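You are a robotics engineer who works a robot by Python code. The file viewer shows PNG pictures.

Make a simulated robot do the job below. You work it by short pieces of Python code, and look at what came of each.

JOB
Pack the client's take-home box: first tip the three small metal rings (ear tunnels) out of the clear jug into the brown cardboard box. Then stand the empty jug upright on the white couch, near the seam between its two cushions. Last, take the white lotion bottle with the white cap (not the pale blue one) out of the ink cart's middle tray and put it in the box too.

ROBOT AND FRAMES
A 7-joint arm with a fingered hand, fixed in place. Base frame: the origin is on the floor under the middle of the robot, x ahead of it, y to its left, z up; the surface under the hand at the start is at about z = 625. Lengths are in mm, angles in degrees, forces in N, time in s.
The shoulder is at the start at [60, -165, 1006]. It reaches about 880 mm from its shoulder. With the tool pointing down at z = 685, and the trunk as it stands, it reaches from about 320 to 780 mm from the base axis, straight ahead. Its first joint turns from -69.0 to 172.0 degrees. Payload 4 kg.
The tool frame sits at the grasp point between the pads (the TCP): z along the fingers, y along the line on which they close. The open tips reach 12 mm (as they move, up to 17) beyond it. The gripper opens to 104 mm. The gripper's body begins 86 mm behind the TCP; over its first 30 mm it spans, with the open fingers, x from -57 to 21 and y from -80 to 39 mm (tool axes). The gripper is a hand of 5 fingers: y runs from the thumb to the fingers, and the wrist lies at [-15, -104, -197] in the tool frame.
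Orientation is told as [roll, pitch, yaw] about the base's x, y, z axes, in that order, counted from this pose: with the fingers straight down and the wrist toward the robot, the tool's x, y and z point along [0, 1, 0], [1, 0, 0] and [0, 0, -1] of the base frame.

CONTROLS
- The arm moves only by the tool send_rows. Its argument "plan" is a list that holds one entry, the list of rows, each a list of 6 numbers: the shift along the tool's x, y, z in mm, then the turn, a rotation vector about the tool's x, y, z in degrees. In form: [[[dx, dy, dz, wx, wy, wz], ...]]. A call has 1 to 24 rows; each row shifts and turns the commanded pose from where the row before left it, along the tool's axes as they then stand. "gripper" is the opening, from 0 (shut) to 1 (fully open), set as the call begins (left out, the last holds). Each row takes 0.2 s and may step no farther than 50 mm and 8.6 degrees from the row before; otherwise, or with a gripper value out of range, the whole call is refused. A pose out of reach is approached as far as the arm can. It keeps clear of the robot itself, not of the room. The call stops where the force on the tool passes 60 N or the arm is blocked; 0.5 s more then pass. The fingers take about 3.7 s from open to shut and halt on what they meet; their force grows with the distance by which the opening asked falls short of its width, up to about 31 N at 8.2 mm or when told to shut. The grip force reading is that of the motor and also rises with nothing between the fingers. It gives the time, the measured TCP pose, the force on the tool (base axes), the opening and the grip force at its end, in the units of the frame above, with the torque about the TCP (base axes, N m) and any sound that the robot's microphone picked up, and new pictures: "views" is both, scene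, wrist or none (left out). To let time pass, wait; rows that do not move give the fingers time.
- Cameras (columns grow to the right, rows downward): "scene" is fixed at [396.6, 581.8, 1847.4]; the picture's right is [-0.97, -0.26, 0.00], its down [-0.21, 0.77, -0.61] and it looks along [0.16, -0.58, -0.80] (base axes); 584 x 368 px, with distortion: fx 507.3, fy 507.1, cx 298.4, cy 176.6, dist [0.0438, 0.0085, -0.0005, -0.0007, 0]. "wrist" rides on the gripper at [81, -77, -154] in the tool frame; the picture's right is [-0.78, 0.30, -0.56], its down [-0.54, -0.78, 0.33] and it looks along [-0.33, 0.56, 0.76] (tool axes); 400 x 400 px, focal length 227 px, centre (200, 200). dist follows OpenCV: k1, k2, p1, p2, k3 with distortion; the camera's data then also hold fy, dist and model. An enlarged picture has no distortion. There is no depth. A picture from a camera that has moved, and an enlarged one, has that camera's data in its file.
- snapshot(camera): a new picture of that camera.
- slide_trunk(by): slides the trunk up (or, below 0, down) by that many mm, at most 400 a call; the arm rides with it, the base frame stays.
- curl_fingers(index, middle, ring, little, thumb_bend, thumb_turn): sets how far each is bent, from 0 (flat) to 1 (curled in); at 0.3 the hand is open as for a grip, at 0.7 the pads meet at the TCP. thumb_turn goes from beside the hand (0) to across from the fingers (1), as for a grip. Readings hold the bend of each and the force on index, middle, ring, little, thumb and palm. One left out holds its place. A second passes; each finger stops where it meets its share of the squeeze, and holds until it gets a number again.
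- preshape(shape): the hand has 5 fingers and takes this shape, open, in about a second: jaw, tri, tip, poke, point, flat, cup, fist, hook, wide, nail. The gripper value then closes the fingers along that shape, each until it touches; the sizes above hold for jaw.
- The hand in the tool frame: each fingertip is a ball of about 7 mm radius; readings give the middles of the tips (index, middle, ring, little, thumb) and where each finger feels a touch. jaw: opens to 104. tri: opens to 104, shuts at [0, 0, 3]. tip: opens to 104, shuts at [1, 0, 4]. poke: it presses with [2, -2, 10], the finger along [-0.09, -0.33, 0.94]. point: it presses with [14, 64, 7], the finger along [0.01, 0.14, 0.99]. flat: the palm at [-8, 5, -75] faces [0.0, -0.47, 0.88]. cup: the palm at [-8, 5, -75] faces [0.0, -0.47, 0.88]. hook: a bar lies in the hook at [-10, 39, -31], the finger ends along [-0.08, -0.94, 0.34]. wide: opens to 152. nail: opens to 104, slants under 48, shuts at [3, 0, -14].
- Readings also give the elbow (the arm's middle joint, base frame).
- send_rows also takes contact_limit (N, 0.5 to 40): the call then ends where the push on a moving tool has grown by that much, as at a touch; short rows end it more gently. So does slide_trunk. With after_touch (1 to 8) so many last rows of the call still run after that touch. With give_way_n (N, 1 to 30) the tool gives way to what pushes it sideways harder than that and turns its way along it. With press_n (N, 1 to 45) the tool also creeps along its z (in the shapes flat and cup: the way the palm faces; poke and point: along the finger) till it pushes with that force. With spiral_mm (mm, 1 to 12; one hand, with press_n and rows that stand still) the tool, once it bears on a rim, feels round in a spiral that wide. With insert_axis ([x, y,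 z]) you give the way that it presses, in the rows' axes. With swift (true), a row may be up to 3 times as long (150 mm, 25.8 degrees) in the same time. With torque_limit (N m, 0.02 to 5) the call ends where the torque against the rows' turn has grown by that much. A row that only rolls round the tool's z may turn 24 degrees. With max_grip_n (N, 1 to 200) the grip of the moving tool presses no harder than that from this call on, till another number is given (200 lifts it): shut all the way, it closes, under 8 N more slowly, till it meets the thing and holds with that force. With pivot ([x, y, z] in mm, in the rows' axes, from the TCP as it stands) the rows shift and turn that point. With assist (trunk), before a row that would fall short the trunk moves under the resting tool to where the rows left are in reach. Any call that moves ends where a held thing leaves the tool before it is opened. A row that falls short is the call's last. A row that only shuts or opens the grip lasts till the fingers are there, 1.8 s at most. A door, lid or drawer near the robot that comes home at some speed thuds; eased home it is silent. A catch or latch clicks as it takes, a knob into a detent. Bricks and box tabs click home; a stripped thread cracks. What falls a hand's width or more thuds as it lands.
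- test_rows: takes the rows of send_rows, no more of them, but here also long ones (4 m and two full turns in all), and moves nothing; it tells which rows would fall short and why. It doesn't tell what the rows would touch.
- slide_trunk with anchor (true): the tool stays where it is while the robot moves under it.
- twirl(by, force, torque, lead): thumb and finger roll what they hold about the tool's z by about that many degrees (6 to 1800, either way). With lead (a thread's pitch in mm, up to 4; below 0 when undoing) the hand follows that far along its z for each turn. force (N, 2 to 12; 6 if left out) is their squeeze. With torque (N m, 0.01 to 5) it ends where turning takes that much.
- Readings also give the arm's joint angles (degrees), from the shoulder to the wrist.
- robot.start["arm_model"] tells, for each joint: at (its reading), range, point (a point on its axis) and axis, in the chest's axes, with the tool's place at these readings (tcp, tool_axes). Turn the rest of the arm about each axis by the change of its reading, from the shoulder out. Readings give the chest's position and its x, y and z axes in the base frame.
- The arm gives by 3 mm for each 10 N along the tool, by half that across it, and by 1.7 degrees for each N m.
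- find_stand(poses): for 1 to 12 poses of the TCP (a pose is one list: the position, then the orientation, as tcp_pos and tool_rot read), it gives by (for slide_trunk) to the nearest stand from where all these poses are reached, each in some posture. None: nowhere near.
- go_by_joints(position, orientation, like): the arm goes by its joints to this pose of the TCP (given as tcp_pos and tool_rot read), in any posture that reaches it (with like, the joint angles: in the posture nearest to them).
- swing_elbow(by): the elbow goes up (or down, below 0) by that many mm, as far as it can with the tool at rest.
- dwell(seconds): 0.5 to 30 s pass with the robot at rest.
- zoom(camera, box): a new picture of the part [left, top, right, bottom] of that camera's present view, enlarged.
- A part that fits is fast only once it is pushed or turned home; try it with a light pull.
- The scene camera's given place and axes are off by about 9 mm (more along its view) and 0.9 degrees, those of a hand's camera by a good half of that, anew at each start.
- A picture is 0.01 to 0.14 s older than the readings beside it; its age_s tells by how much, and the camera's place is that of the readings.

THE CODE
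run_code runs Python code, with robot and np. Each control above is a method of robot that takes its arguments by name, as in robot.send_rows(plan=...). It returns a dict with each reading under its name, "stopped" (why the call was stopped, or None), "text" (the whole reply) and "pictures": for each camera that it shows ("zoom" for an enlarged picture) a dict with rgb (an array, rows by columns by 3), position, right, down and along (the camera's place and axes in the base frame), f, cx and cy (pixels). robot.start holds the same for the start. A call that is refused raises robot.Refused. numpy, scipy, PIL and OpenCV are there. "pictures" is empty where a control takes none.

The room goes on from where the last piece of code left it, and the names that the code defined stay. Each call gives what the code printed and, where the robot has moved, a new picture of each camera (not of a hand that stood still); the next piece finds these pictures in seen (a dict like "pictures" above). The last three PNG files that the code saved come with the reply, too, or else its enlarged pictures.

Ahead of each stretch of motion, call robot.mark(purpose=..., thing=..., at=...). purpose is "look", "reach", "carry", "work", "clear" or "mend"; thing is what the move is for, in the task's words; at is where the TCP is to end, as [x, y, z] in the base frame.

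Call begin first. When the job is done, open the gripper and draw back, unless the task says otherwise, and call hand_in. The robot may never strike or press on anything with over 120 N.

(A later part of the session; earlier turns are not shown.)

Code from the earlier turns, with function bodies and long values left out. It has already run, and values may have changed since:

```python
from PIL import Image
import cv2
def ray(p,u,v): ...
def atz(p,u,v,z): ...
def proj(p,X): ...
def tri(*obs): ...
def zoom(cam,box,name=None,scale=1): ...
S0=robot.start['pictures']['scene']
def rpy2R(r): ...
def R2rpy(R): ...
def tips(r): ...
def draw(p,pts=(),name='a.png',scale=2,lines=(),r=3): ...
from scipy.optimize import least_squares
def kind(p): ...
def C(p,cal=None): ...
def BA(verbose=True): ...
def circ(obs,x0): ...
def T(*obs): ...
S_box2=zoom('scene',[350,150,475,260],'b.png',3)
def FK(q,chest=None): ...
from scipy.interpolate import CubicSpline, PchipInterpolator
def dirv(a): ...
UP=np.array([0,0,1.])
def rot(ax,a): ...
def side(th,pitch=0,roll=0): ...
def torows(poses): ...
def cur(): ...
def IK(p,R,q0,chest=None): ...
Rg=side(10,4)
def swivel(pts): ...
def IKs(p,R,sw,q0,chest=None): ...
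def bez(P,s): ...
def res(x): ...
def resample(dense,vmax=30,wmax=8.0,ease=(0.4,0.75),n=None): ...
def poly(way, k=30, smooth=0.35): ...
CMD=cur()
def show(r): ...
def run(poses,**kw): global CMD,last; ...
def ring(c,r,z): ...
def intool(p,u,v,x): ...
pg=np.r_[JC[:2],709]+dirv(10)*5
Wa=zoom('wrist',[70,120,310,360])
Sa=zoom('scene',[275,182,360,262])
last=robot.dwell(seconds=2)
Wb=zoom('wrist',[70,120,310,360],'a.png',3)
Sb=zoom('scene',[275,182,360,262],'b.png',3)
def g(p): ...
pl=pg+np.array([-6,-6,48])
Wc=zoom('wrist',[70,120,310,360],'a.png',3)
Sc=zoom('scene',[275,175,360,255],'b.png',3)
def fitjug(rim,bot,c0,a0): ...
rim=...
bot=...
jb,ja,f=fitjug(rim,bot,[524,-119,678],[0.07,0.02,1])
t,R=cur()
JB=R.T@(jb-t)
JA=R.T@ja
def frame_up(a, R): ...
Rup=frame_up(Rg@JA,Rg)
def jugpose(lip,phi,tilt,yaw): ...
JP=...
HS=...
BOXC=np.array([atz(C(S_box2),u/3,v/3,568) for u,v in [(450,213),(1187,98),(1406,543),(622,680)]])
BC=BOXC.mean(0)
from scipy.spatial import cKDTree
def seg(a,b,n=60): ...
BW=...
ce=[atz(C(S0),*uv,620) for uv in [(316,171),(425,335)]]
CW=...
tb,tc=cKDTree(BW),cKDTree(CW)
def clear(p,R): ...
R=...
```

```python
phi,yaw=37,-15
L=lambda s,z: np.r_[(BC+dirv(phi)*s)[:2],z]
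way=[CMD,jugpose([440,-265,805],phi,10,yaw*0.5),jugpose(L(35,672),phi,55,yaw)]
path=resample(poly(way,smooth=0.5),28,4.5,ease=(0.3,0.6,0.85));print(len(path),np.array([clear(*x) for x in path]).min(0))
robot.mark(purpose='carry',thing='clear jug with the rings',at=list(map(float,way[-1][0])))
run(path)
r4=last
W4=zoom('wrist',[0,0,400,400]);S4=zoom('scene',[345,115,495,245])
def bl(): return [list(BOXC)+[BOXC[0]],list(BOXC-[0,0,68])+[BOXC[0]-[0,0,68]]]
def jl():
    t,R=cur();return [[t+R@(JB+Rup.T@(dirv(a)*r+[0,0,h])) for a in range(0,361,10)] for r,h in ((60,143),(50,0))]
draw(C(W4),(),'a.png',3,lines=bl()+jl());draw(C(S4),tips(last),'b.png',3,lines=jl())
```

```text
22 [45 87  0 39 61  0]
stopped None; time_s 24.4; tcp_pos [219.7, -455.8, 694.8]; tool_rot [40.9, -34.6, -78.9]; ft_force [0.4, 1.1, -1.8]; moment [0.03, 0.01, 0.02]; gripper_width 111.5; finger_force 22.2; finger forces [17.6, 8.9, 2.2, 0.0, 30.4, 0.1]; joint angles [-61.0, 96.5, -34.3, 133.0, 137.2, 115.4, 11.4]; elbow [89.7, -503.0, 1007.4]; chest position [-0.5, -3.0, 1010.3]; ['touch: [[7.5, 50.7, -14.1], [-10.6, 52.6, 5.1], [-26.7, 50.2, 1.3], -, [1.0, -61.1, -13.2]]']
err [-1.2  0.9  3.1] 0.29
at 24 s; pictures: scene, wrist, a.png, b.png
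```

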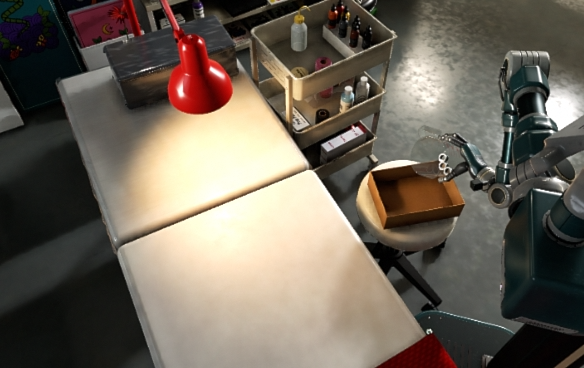

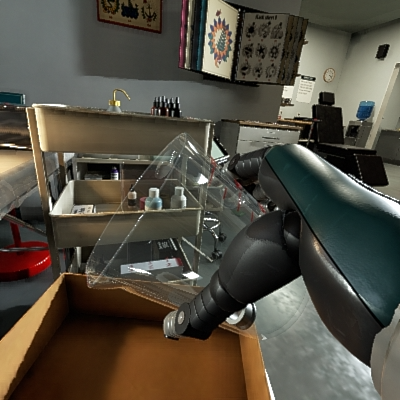

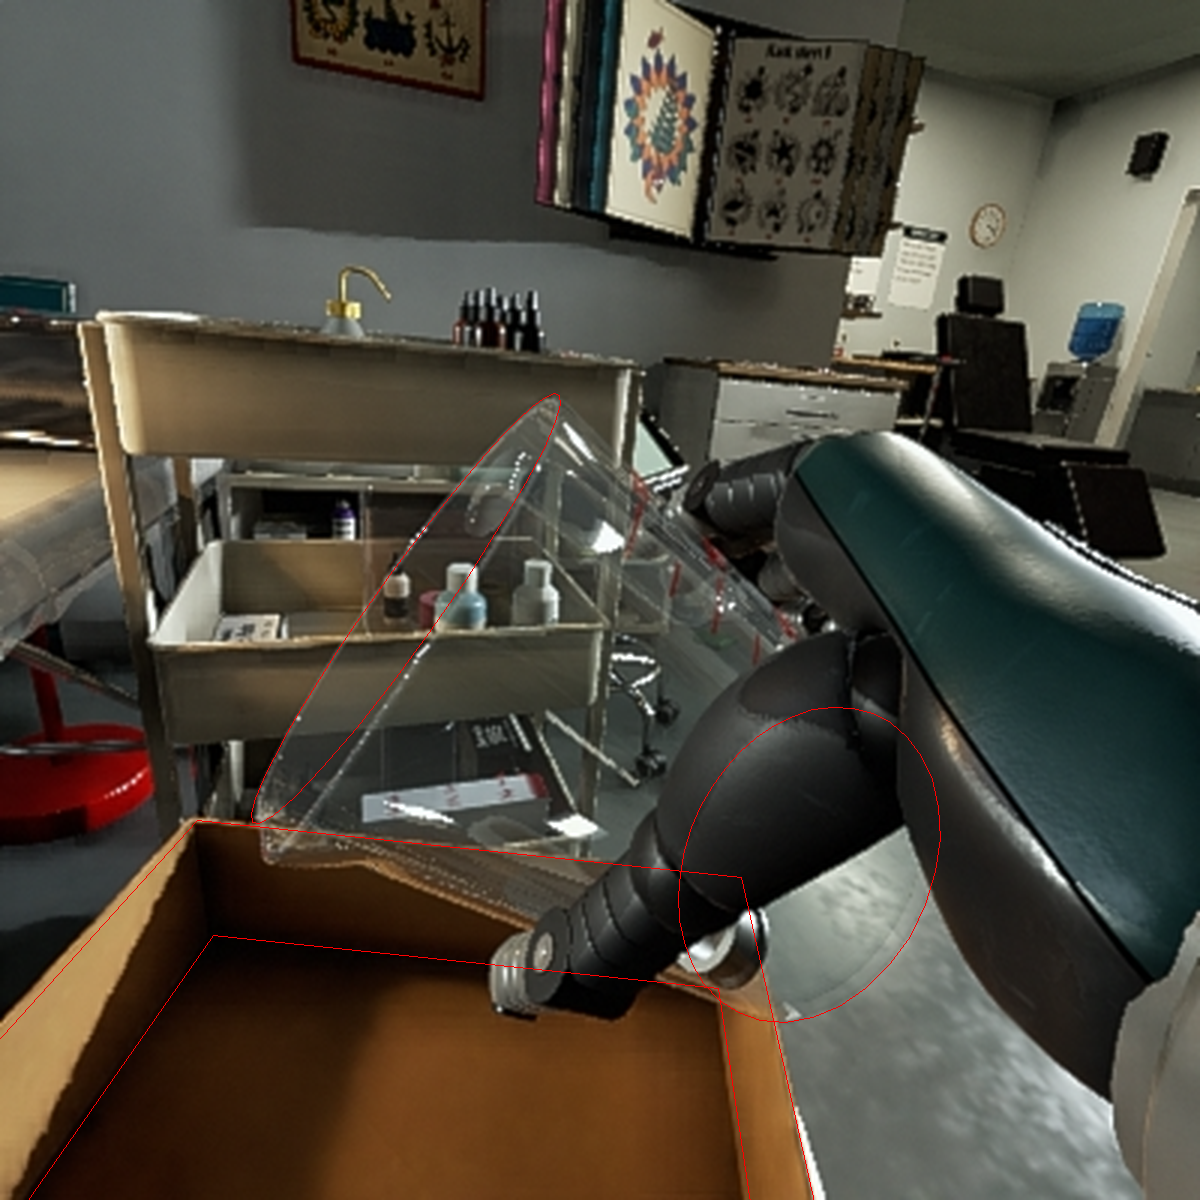

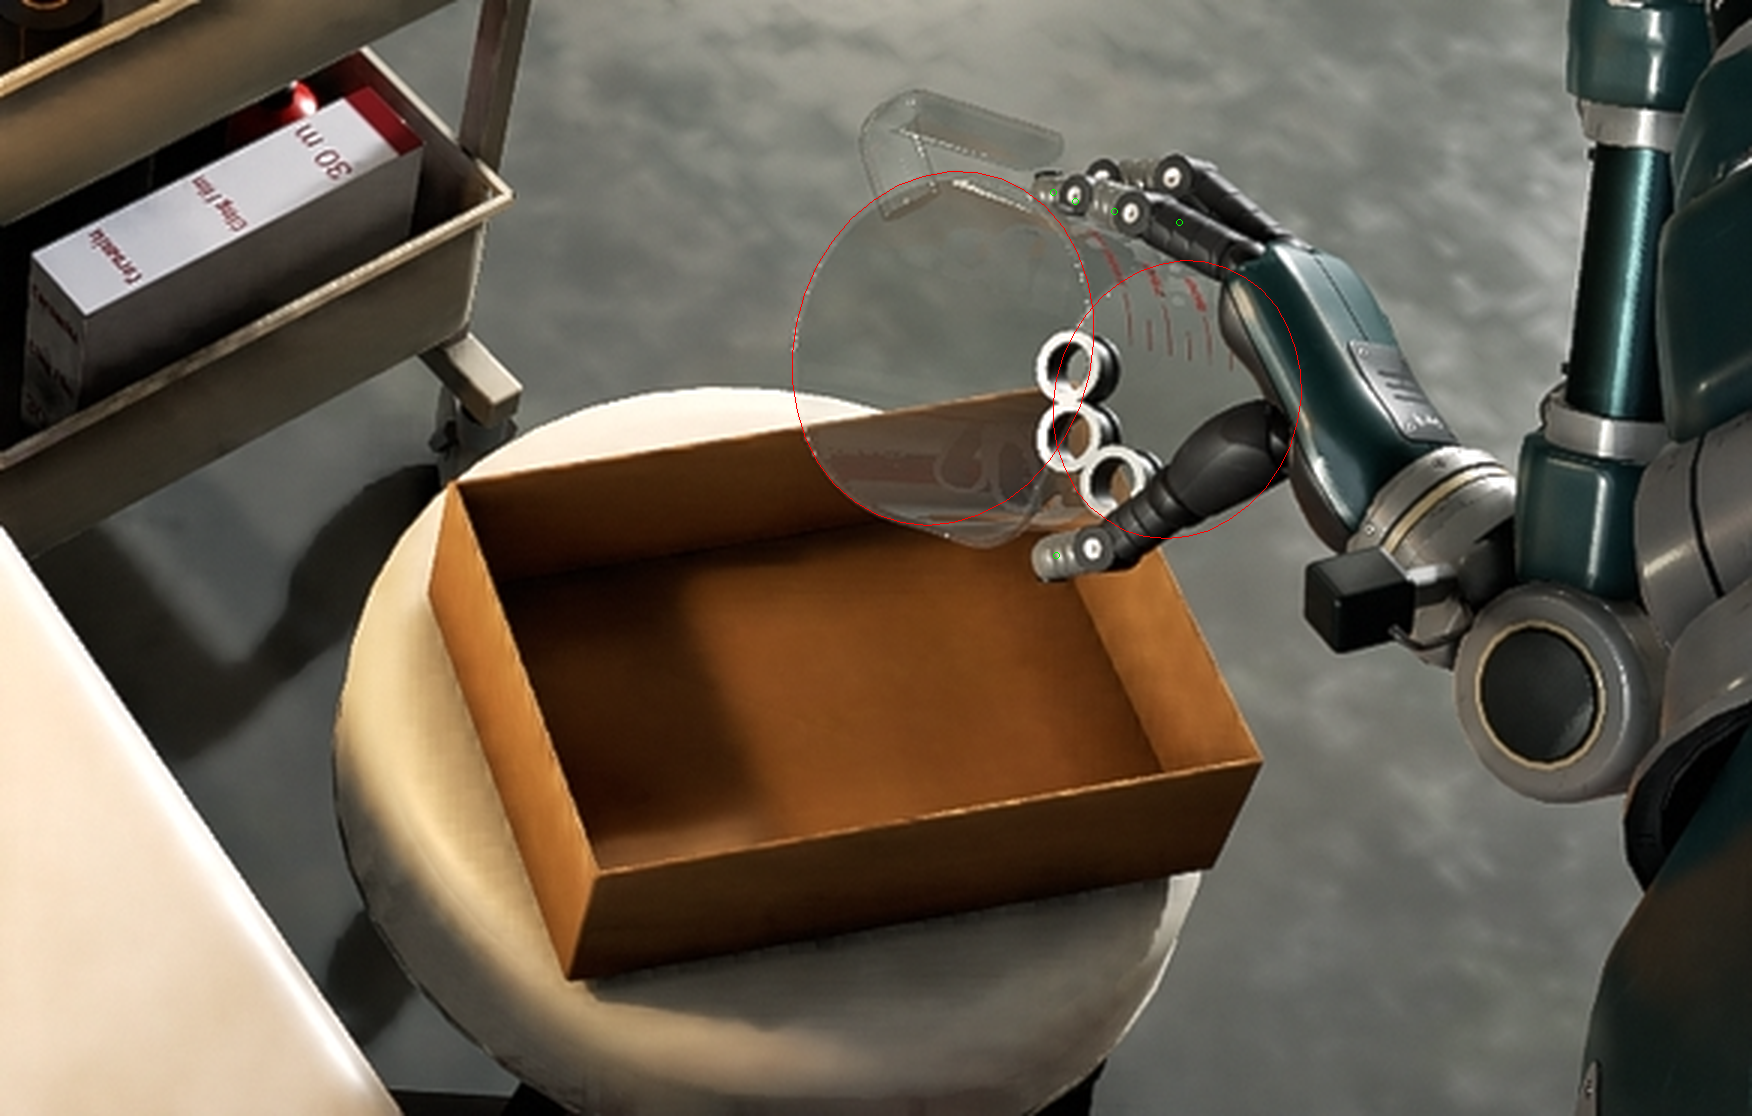

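```python
W4c=zoom('wrist',[20,80,230,290],'a.png',3);W4d=zoom('wrist',[115,140,215,240],'b.png',3)
way=[CMD,jugpose(L(-5,600),phi,82,yaw),jugpose(L(-16,567),phi,100,yaw),jugpose(L(-18,545),phi,114,yaw),jugpose(L(-18,540),phi,124,yaw)]
pour=resample(poly(way,smooth=0.5),20,3.2,ease=(0.4,0.7));print(len(pour),np.array([clear(*x) for x in pour]).min(0))
print(robot.test_rows(plan=[torows(pour)[:24]])['text'])
q=last['joint angles']
for p,R in pour[::3]:
    q,pts=IK(p,R,q);print('  ',p.round(),q.round(),pts[3].round(),pts[5].round())
```

```text
25 [ 18  42   0 223 154   0]
every row is in reach
fingertips at the last pose, as now bent (base frame): [[287.0, -462.0, 658.0], [275.0, -472.0, 666.0], [264.0, -476.0, 678.0], [250.0, -469.0, 695.0], [187.0, -417.0, 597.0]]
   [ 221. -457.  692.] [-61.  98. -35. 133. 138. 115.  13.] [  97. -504. 1008.] [  52. -322.  748.]
   [ 217. -460.  683.] [-61.  97. -34. 132. 139. 114.   6.] [  93. -504. 1005.] [  53. -321.  745.]
   [ 211. -464.  672.] [-62.  95. -32. 132. 140. 113.  -4.] [  85. -505. 1000.] [  56. -319.  741.]
   [ 207. -467.  661.] [-62.  92. -29. 131. 141. 112. -16.] [  72. -505.  993.] [  61. -315.  735.]
   [ 207. -467.  652.] [-60.  88. -27. 131. 141. 110. -30.] [  52. -505.  981.] [  71. -307.  729.]
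   [ 212. -463.  645.] [-56.  82. -25. 131. 139. 108. -47.] [  26. -501.  961.] [  86. -296.  723.]
   [ 220. -457.  637.] [-49.  76. -26. 130. 137. 107. -64.] [   2. -493.  933.] [ 104. -282.  714.]
   [ 231. -449.  631.] [-42.  70. -29. 128. 136. 107. -80.] [ -10. -482.  901.] [ 124. -267.  705.]
   [ 239. -443.  630.] [-36.  67. -31. 128. 135. 108. -90.] [ -11. -474.  881.] [ 139. -256.  701.]
at 24 s; pictures: scene, wrist, a.png, b.png
```

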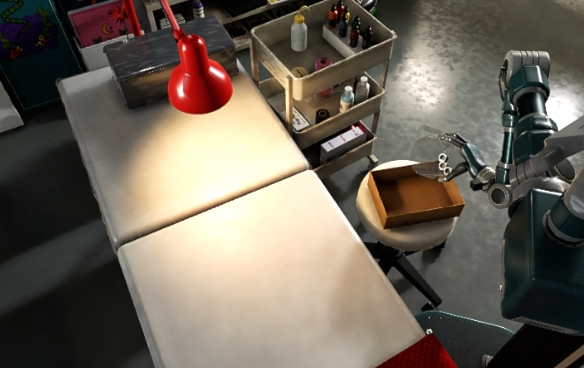

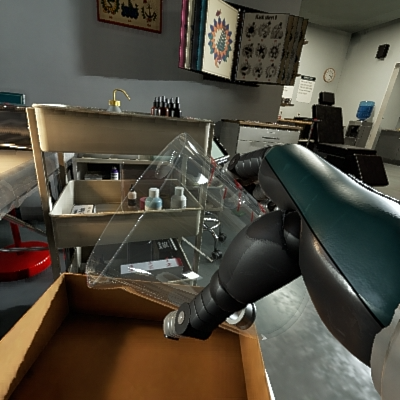

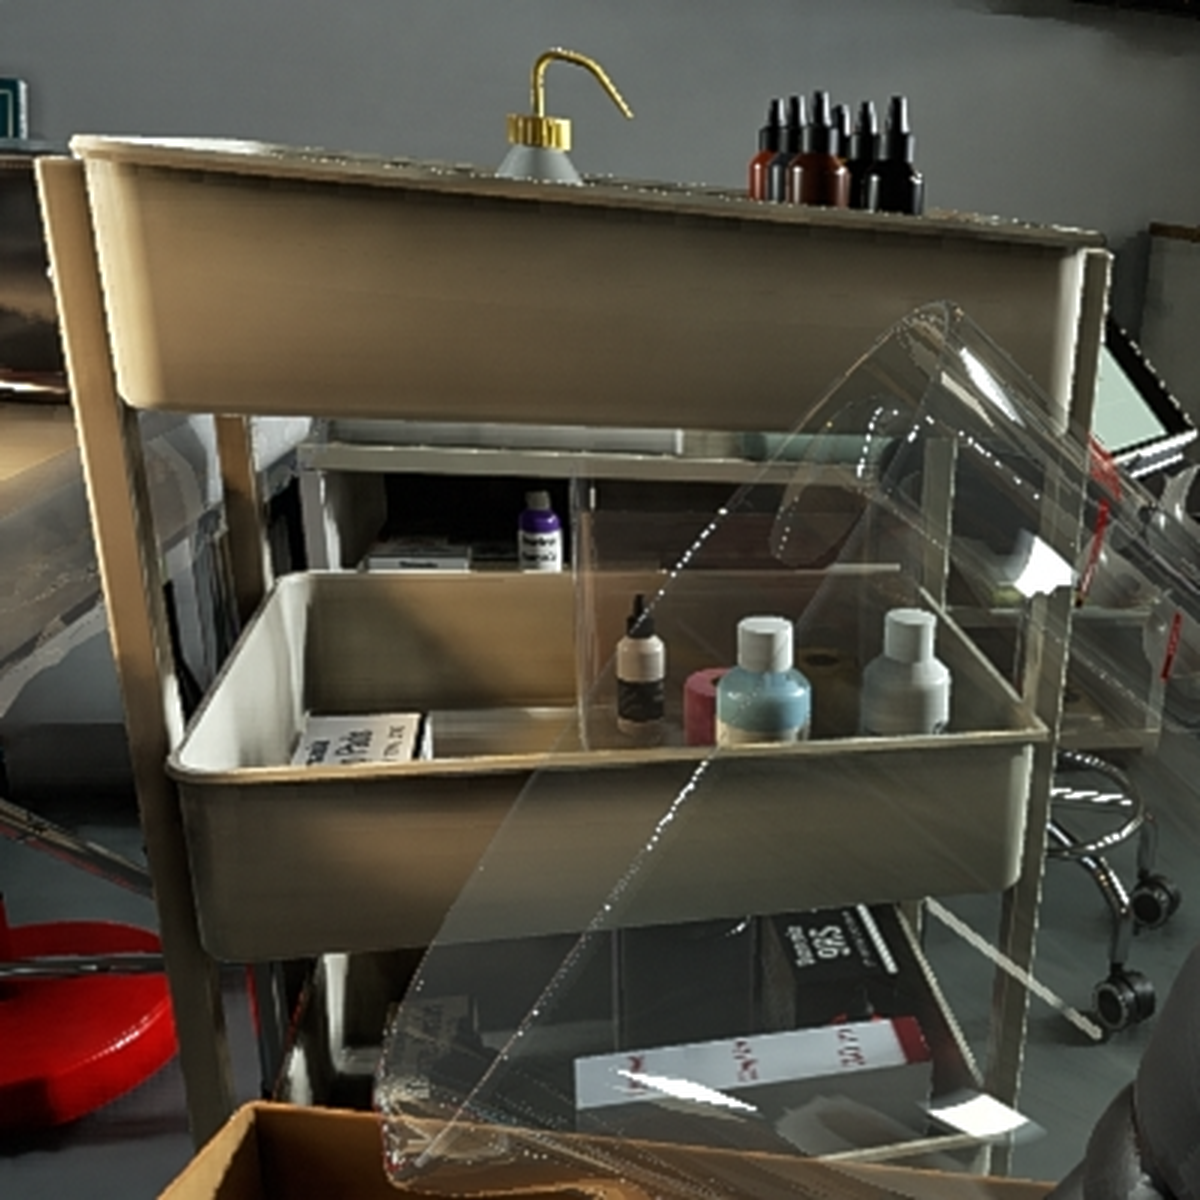

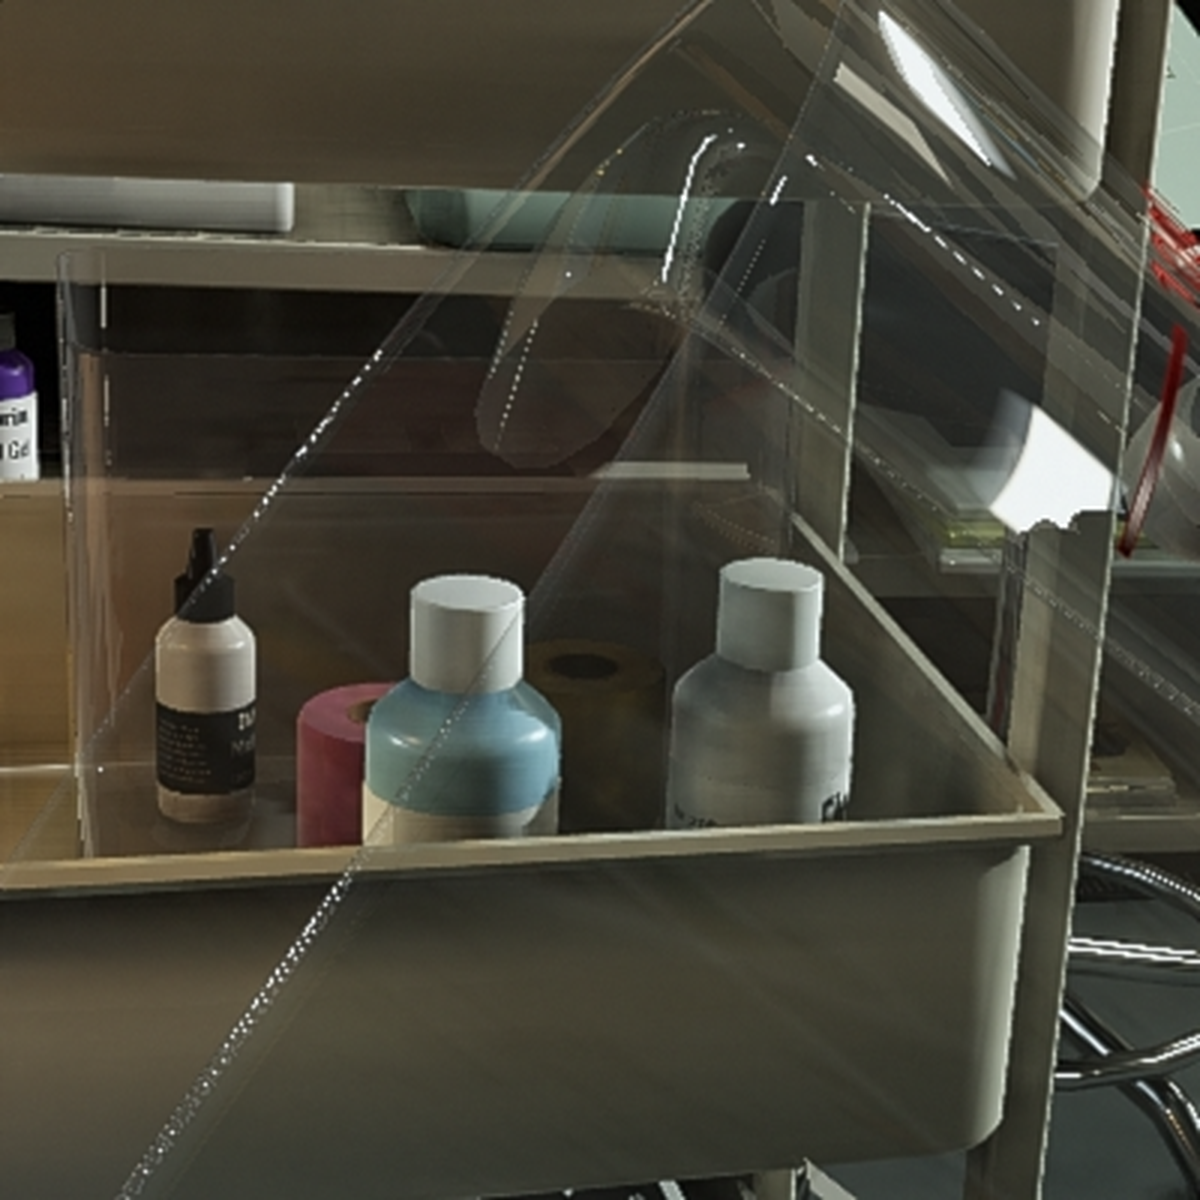

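```python
fs=PchipInterpolator([55,82,100,114,124,140],[35,-5,-16,-18,-18,-18]);fz=PchipInterpolator([55,82,100,114,124,140],[672,598,564,543,538,538])
def pp(a): return jugpose(L(float(fs(a)),float(fz(a))),phi,a,yaw)
angs=55+np.cumsum([0,2,3.5,4.5,4.5,4.5,4.5,4.5,4,4,3.5,3,3,2.5,2.5,2,2,2,2,2,2,1.5,1,0,0]);print(angs[-1])
robot.mark(purpose='work',thing='tip the three metal rings out of the jug into the cardboard box',at=list(map(float,pp(angs[-1])[0])))
run([pp(a) for a in angs])
print(last['text'][-300:])
W5=zoom('wrist',[0,0,400,400],'a.png',2);S5=zoom('scene',[355,135,485,240],'b.png',3)
```

```text
120.0
stopped None; time_s 29.3; tcp_pos [233.3, -445.7, 628.7]; tool_rot [-40.4, -34.5, -27.3]; ft_force [0.0, -0.2, -1.5]; moment [0.02, -0.01, 0.04]; gripper_width 111.6; finger_force 21.6; finger forces [17.2, 8.8, 2.1, 0.0, 29.7, 0.0]; joint angles [-38.2, 68.5, -31.6, 127.7, 134.7, 107.7, -83.9]; elbow [-9.9, -475.8, 892.8]; chest position [-0.7, -2.6, 1010.0]; ['touch: [[7.6, 51.2, -14.3], [-9.9, 53.4, 4.7], [-27.1, 50.6, 2.0], -, [2.1, -60.7, -13.4]]']
err [-0.6  1.2  0.5] 0.06
s: [-38.2, 68.5, -31.6, 127.7, 134.7, 107.7, -83.9]
elbow: [-9.9, -475.8, 892.8]
joints allow a turn about the tool's z of: [210.0, -120.0]
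trunk travel left (down, up): [-504.0, 406.0]
chest position: [-0.7, -2.6, 1010.0]
chest axes: [[1.0, 0.0, -0.0002], [0.0, 1.0, 0.0037], [0.0002, -0.0037, 1.0]]
at 29 s; pictures: scene, wrist, a.png, b.png
```

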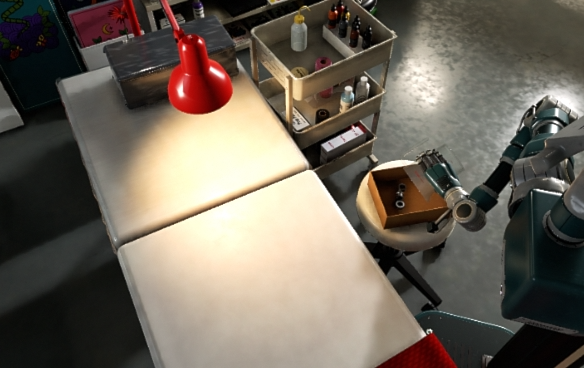

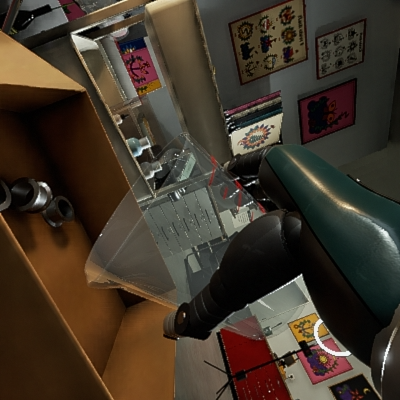

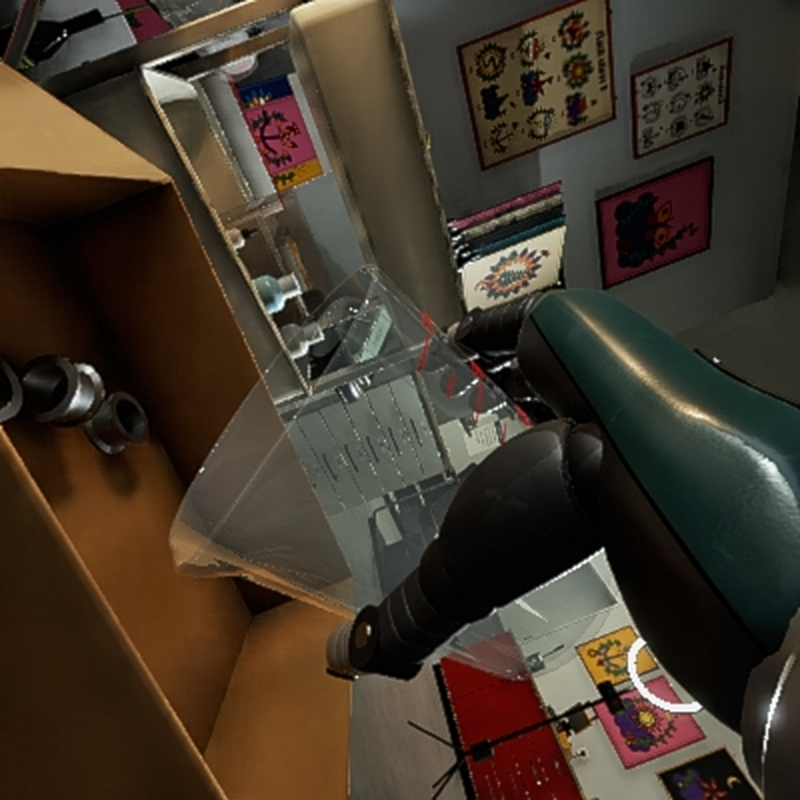

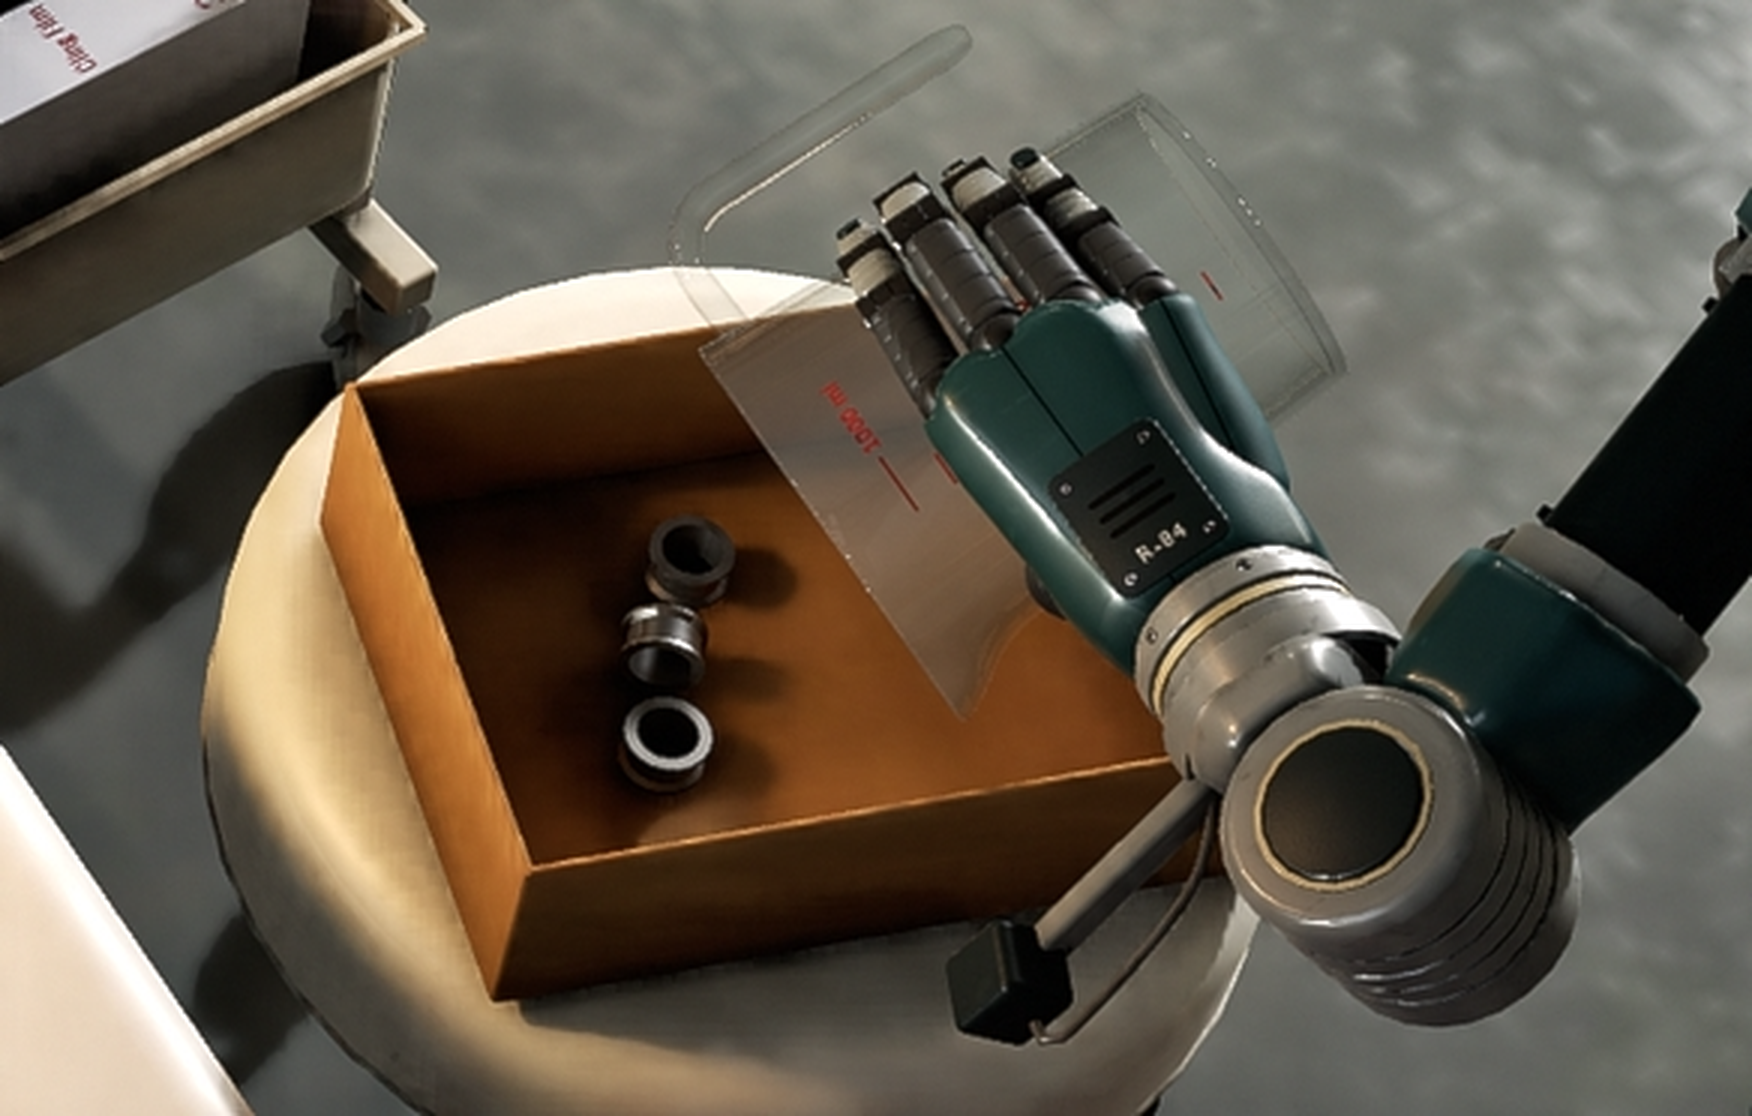

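```python
W5c=zoom('wrist',[95,85,215,205],'a.png',3)
S_seam=zoom('scene',[110,140,340,280],'b.png',3)
```

```text
at 29 s; pictures: a.png, b.png
```

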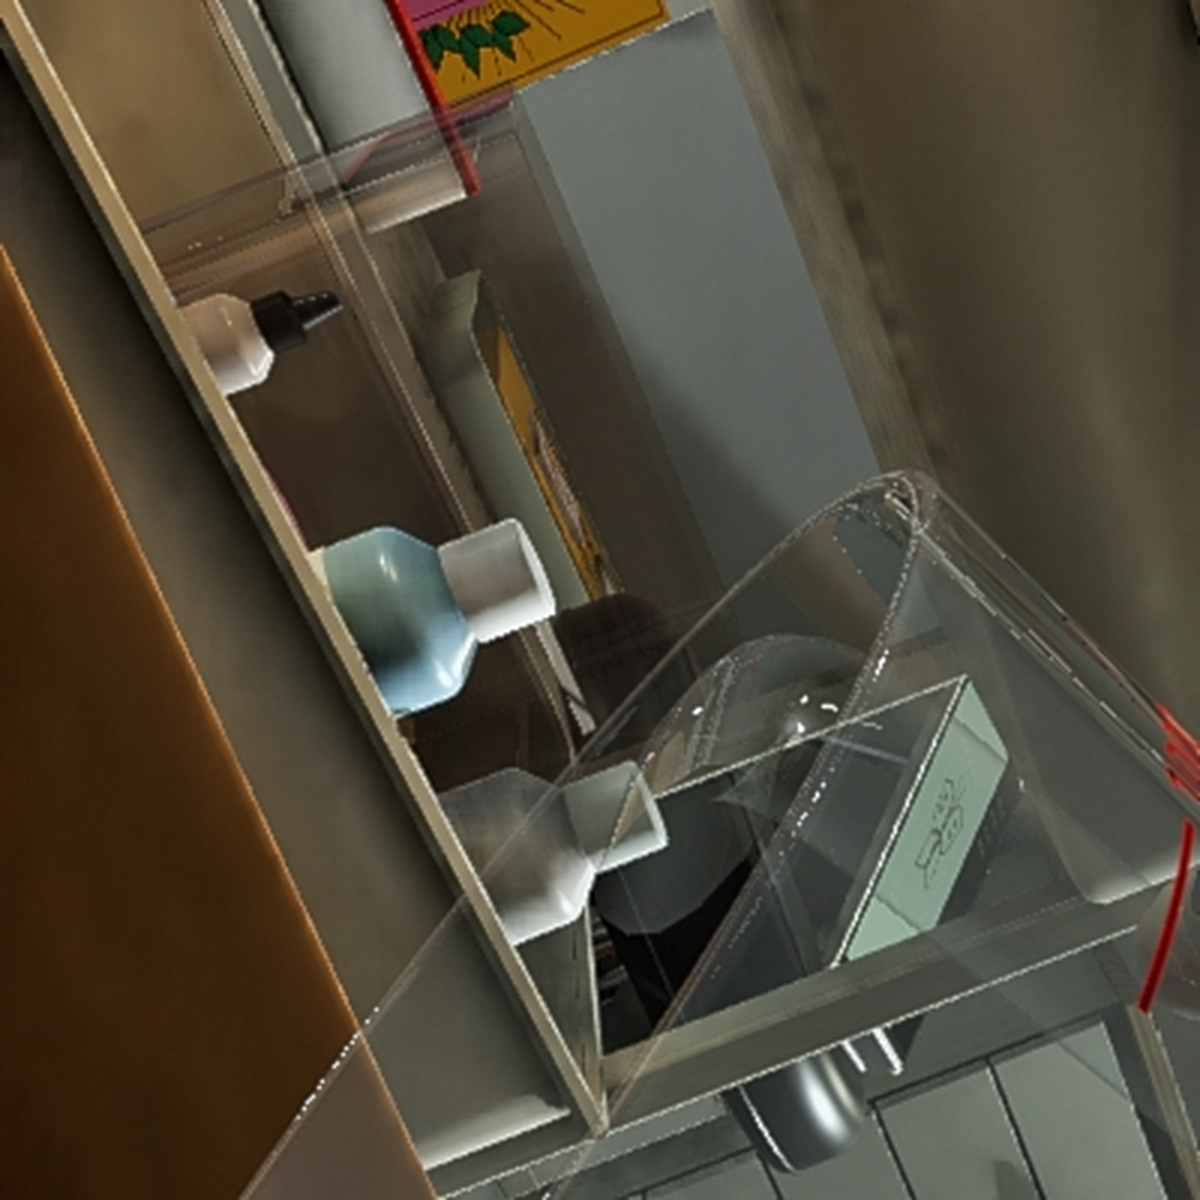

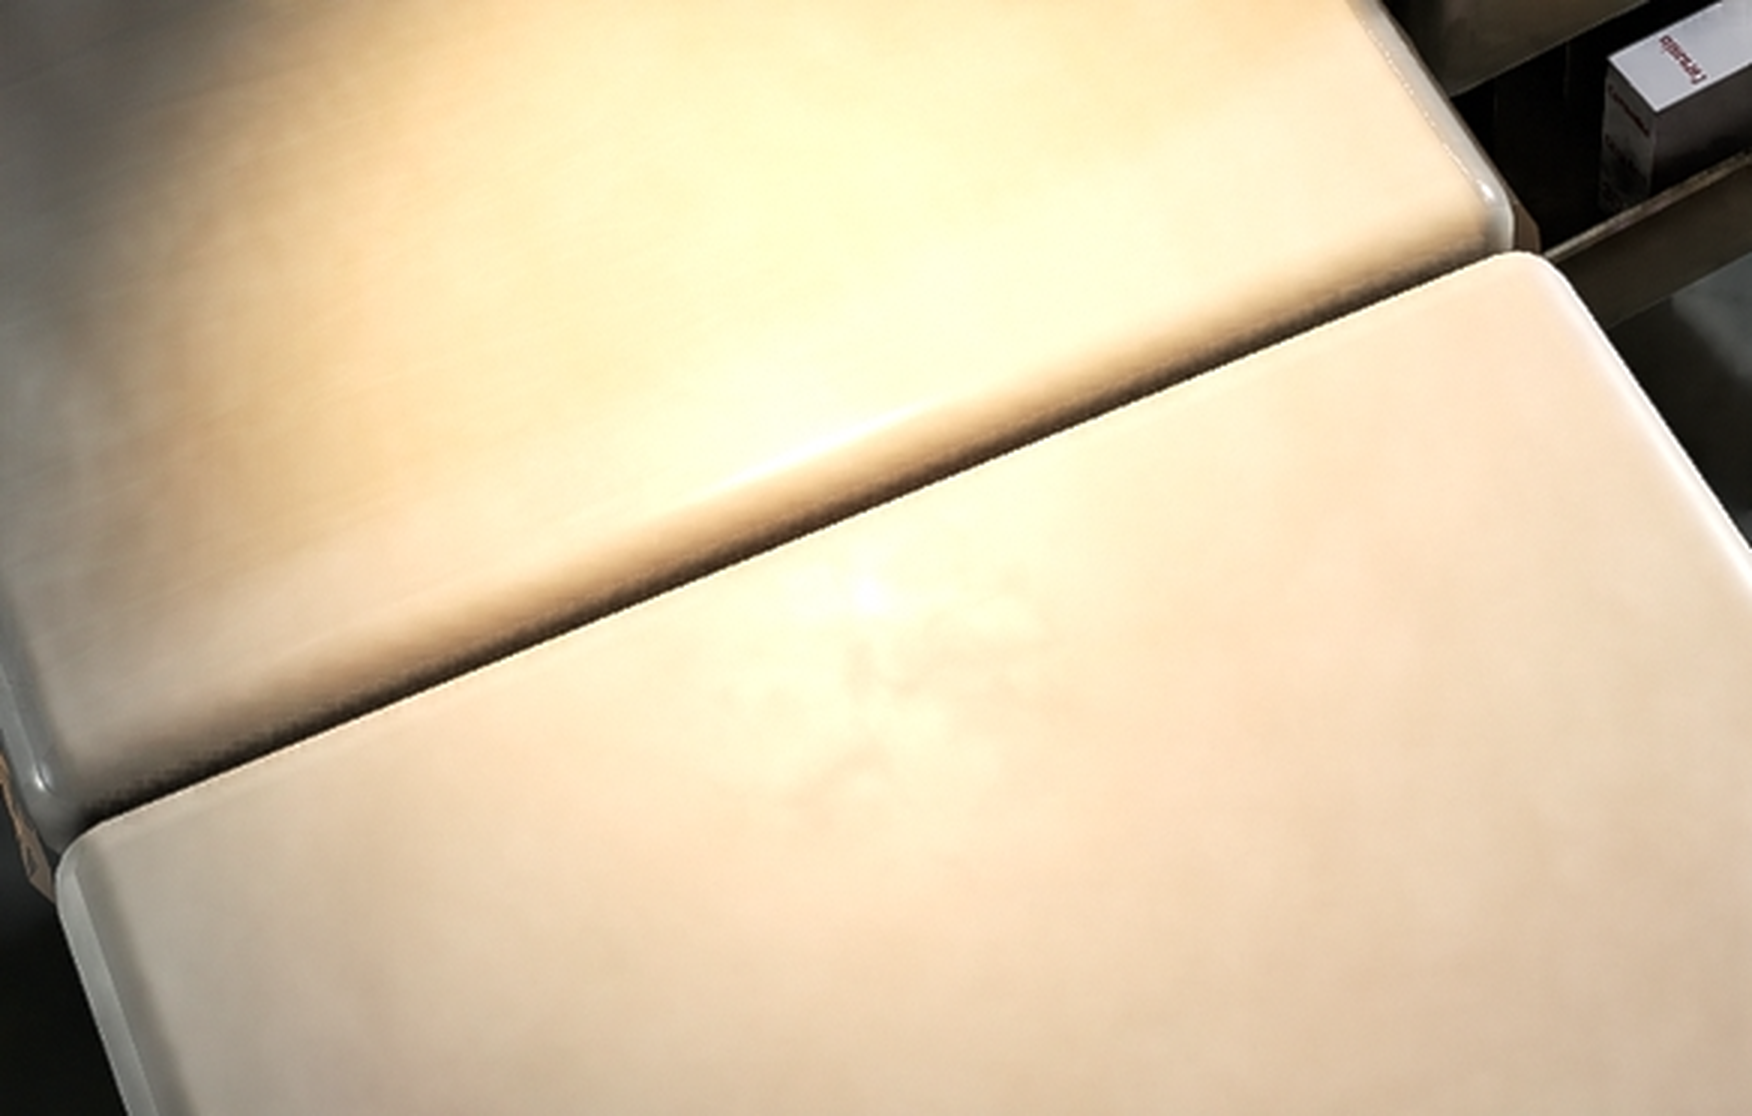

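```python
sa,sb=[atz(C(S_seam),u/3,v/3,622) for u,v in [(1500,255),(100,822)]];sd=(sb-sa)/np.linalg.norm(sb-sa);sn=np.cross(UP,sd);print(sa,sb,sd,sn)
JT=sa+sd*175+sn*64;JT[2]=627;print(JT)
yawp=12
Rp=rot(UP,yawp)@Rup;pplace=JT-Rp@JB;print(pplace,R2rpy(Rp))
way=[CMD,jugpose(L(10,605),phi,103,yaw),jugpose([420,-335,745],phi,55,-8),jugpose([600,-235,825],phi,12,4),(pplace+[-12,-6,42],Rp),(pplace+[0,0,12],Rp)]
path=resample(poly(way,smooth=0.5),34,7,ease=(0.35,0.7));print(len(path),np.array([clear(*x) for x in path]))
print(robot.test_rows(plan=[torows(path)[:24]])['text'])
q=last['joint angles']
for p,R in path[::2]:
    q,pts=IK(p,R,q);print('  ',p.round(),q.round(),pts[3].round(),pts[5].round())
```

```text
[ 602.8  -359.33  622.  ] [1025.12   23.54  622.  ] [0.74 0.67 0.  ] [-0.67  0.74  0.  ]
[ 689.46 -194.37  627.  ]
[ 684.03 -199.78  708.24] [ 88.31  -1.56 -68.03]
25 [[ 19  40   1 230 162   4]
 [ 23  45   0 231 163   4]
 [ 38  53   0 235 169   4]
 [ 58  66   0 239 179   4]
 [ 72  78   0 232 187   4]
 [ 85  89   0 218 197   4]
 [ 93 100   0 198 208   4]
 [101 111   0 179 220   4]
 [104 123   0 163 216   0]
 [107 134   0 150 199   0]
 [111 143   0 141 181   0]
 [103 151   0 137 164   0]
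 [ 98 162   0 131 148   0]
 [107 177   0 114 135   0]
 [126 185  10  88 126   0]
 [145 188  10  59 123   0]
 [160 182   6  51 126   0]
 [176 171   6  53 115  10]
 [197 162   6  54 104  10]
 [221 156   6  53  93   6]
 [248 154   6  50  74   6]
 [275 154   6  45  57   6]
 [302 157   6  37  41   6]
 [314 155   6  23  24   6]
 [316 152   6  13  14   6]]
would fall short: row 7, 8 (row 7: joint 4 at its end (1 is at the shoulder); short by 10.0 mm and 3.0 degrees; another posture of the arm reaches the last pose; with assist the robot looks for a place from which the rows are in reach)
fingertips at the last pose, as now bent (base frame): [[707.0, -252.0, 729.0], [709.0, -251.0, 712.0], [706.0, -252.0, 696.0], [687.0, -255.0, 680.0], [657.0, -138.0, 720.0]]
   [ 234. -447.  628.] [-38.  69. -31. 128. 136. 107. -83.] [  -8. -479.  893.] [ 130. -263.  701.]
   [ 235. -446.  651.] [-44.  75. -27. 132. 138. 109. -74.] [   5. -491.  924.] [ 124. -267.  727.]
   [ 249. -439.  687.] [-53.  87. -21. 139. 146. 112. -54.] [  51. -504.  976.] [ 124. -272.  768.]
   [ 276. -425.  712.] [-53.  99. -21. 143. 154. 113. -33.] [ 107. -502. 1019.] [ 136. -272.  797.]
   [ 306. -409.  734.] [-46. 104. -24. 146. 158. 109. -19.] [ 127. -496. 1046.] [ 151. -272.  819.]
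   [ 344. -389.  752.] [-41. 104. -22. 146. 159. 104. -12.] [ 124. -496. 1052.] [ 173. -268.  832.]
   [ 389. -364.  765.] [-41.  96. -11. 144. 157.  96. -12.] [  93. -504. 1015.] [ 203. -262.  835.]
   [ 442. -335.  772.] [-24.  71. -14. 139. 150.  81. -26.] [  31. -485.  894.] [ 241. -253.  826.]
   [ 499. -304.  774.] [-10.  59. -20. 131. 147.  71. -25.] [  47. -451.  822.] [ 287. -239.  809.]
   [ 555. -272.  772.] [  1.  48. -25. 122. 143.  62. -22.] [  80. -413.  774.] [ 338. -222.  788.]
   [ 611. -240.  763.] [  9.  40. -28. 110. 138.  54. -17.] [ 120. -374.  744.] [ 391. -204.  765.]
   [ 666. -209.  746.] [ 16.  31. -31.  96. 131.  46. -10.] [ 160. -333.  727.] [ 444. -185.  736.]
   [ 684. -200.  720.] [ 18.  27. -32.  89. 124.  42.  -4.] [ 171. -312.  720.] [ 462. -177.  708.]
at 29 s; pictures: scene, wrist
```

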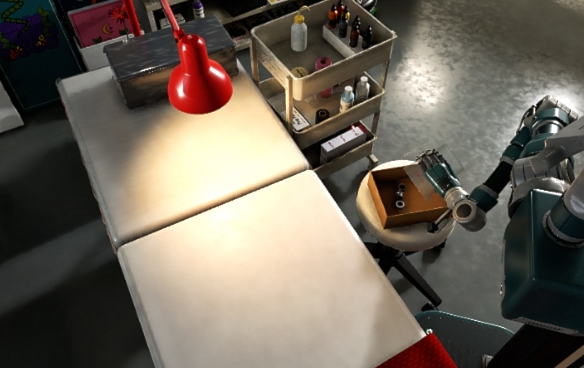

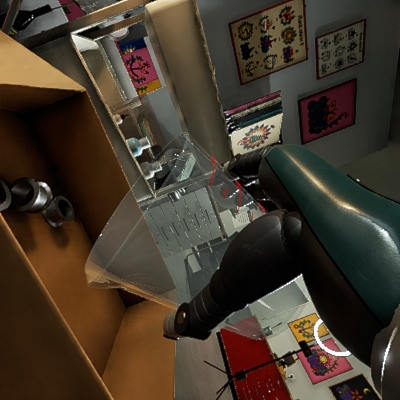

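```python
way=[CMD,jugpose(L(20,600),phi,103,yaw),jugpose([445,-345,715],phi,58,-10),jugpose([605,-245,822],phi,12,3),(pplace+[-12,-6,40],Rp),(pplace+[0,0,10],Rp)]
path=resample(poly(way,smooth=0.5),34,7,ease=(0.35,0.7));cl=np.array([clear(*x) for x in path]);print(len(path),cl[:,0],cl[:,3])
txt=robot.test_rows(plan=[torows(path)[:24]])['text'];print(txt)
if txt.startswith('every') and len(path)<=25 and cl[:-3,3].min()>25:
    robot.mark(purpose='carry',thing='empty jug to the couch near the seam',at=list(map(float,pplace)))
    run(path)
    W6=zoom('wrist',[70,120,310,360]);S6=zoom('scene',[220,140,340,240])
    draw(C(W6),(),'a.png',3,lines=jl());draw(C(S6),tips(last),'b.png',3,lines=jl()+[ring(JT,51,627)])
```

```text
24 [ 19  22  36  56  70  77  77  85  86  87  86  79  88 109 131 150 168 190 217 244 272 301 313 315] [230 230 231 231 220 202 180 157 137 122 113 112 103  85  59  41  46  49  50  48  43  36  21  11]
every row is in reach
fingertips at the last pose, as now bent (base frame): [[707.0, -252.0, 727.0], [709.0, -251.0, 709.0], [706.0, -252.0, 694.0], [687.0, -255.0, 678.0], [657.0, -138.0, 718.0]]
stopped None; time_s 34.5; tcp_pos [683.8, -197.4, 720.0]; tool_rot [88.2, -1.9, -68.1]; ft_force [0.4, -0.2, -1.5]; moment [-0.01, 0.04, -0.01]; gripper_width 111.6; finger_force 21.7; finger forces [17.3, 9.1, 2.7, 0.1, 29.9, 0.0]; joint angles [16.2, 24.5, -27.8, 89.0, 122.2, 39.9, -6.9]; elbow [162.4, -295.3, 711.8]; chest position [2.5, -2.8, 1008.6]; ['touch: [[7.4, 50.7, -14.3], [-10.0, 52.6, 5.3], [-27.3, 50.9, 2.1], -, [1.3, -60.8, -11.9]]']
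err [-0.2  2.4  1.8] 0.36
at 34 s; pictures: scene, wrist, a.png, b.png
```

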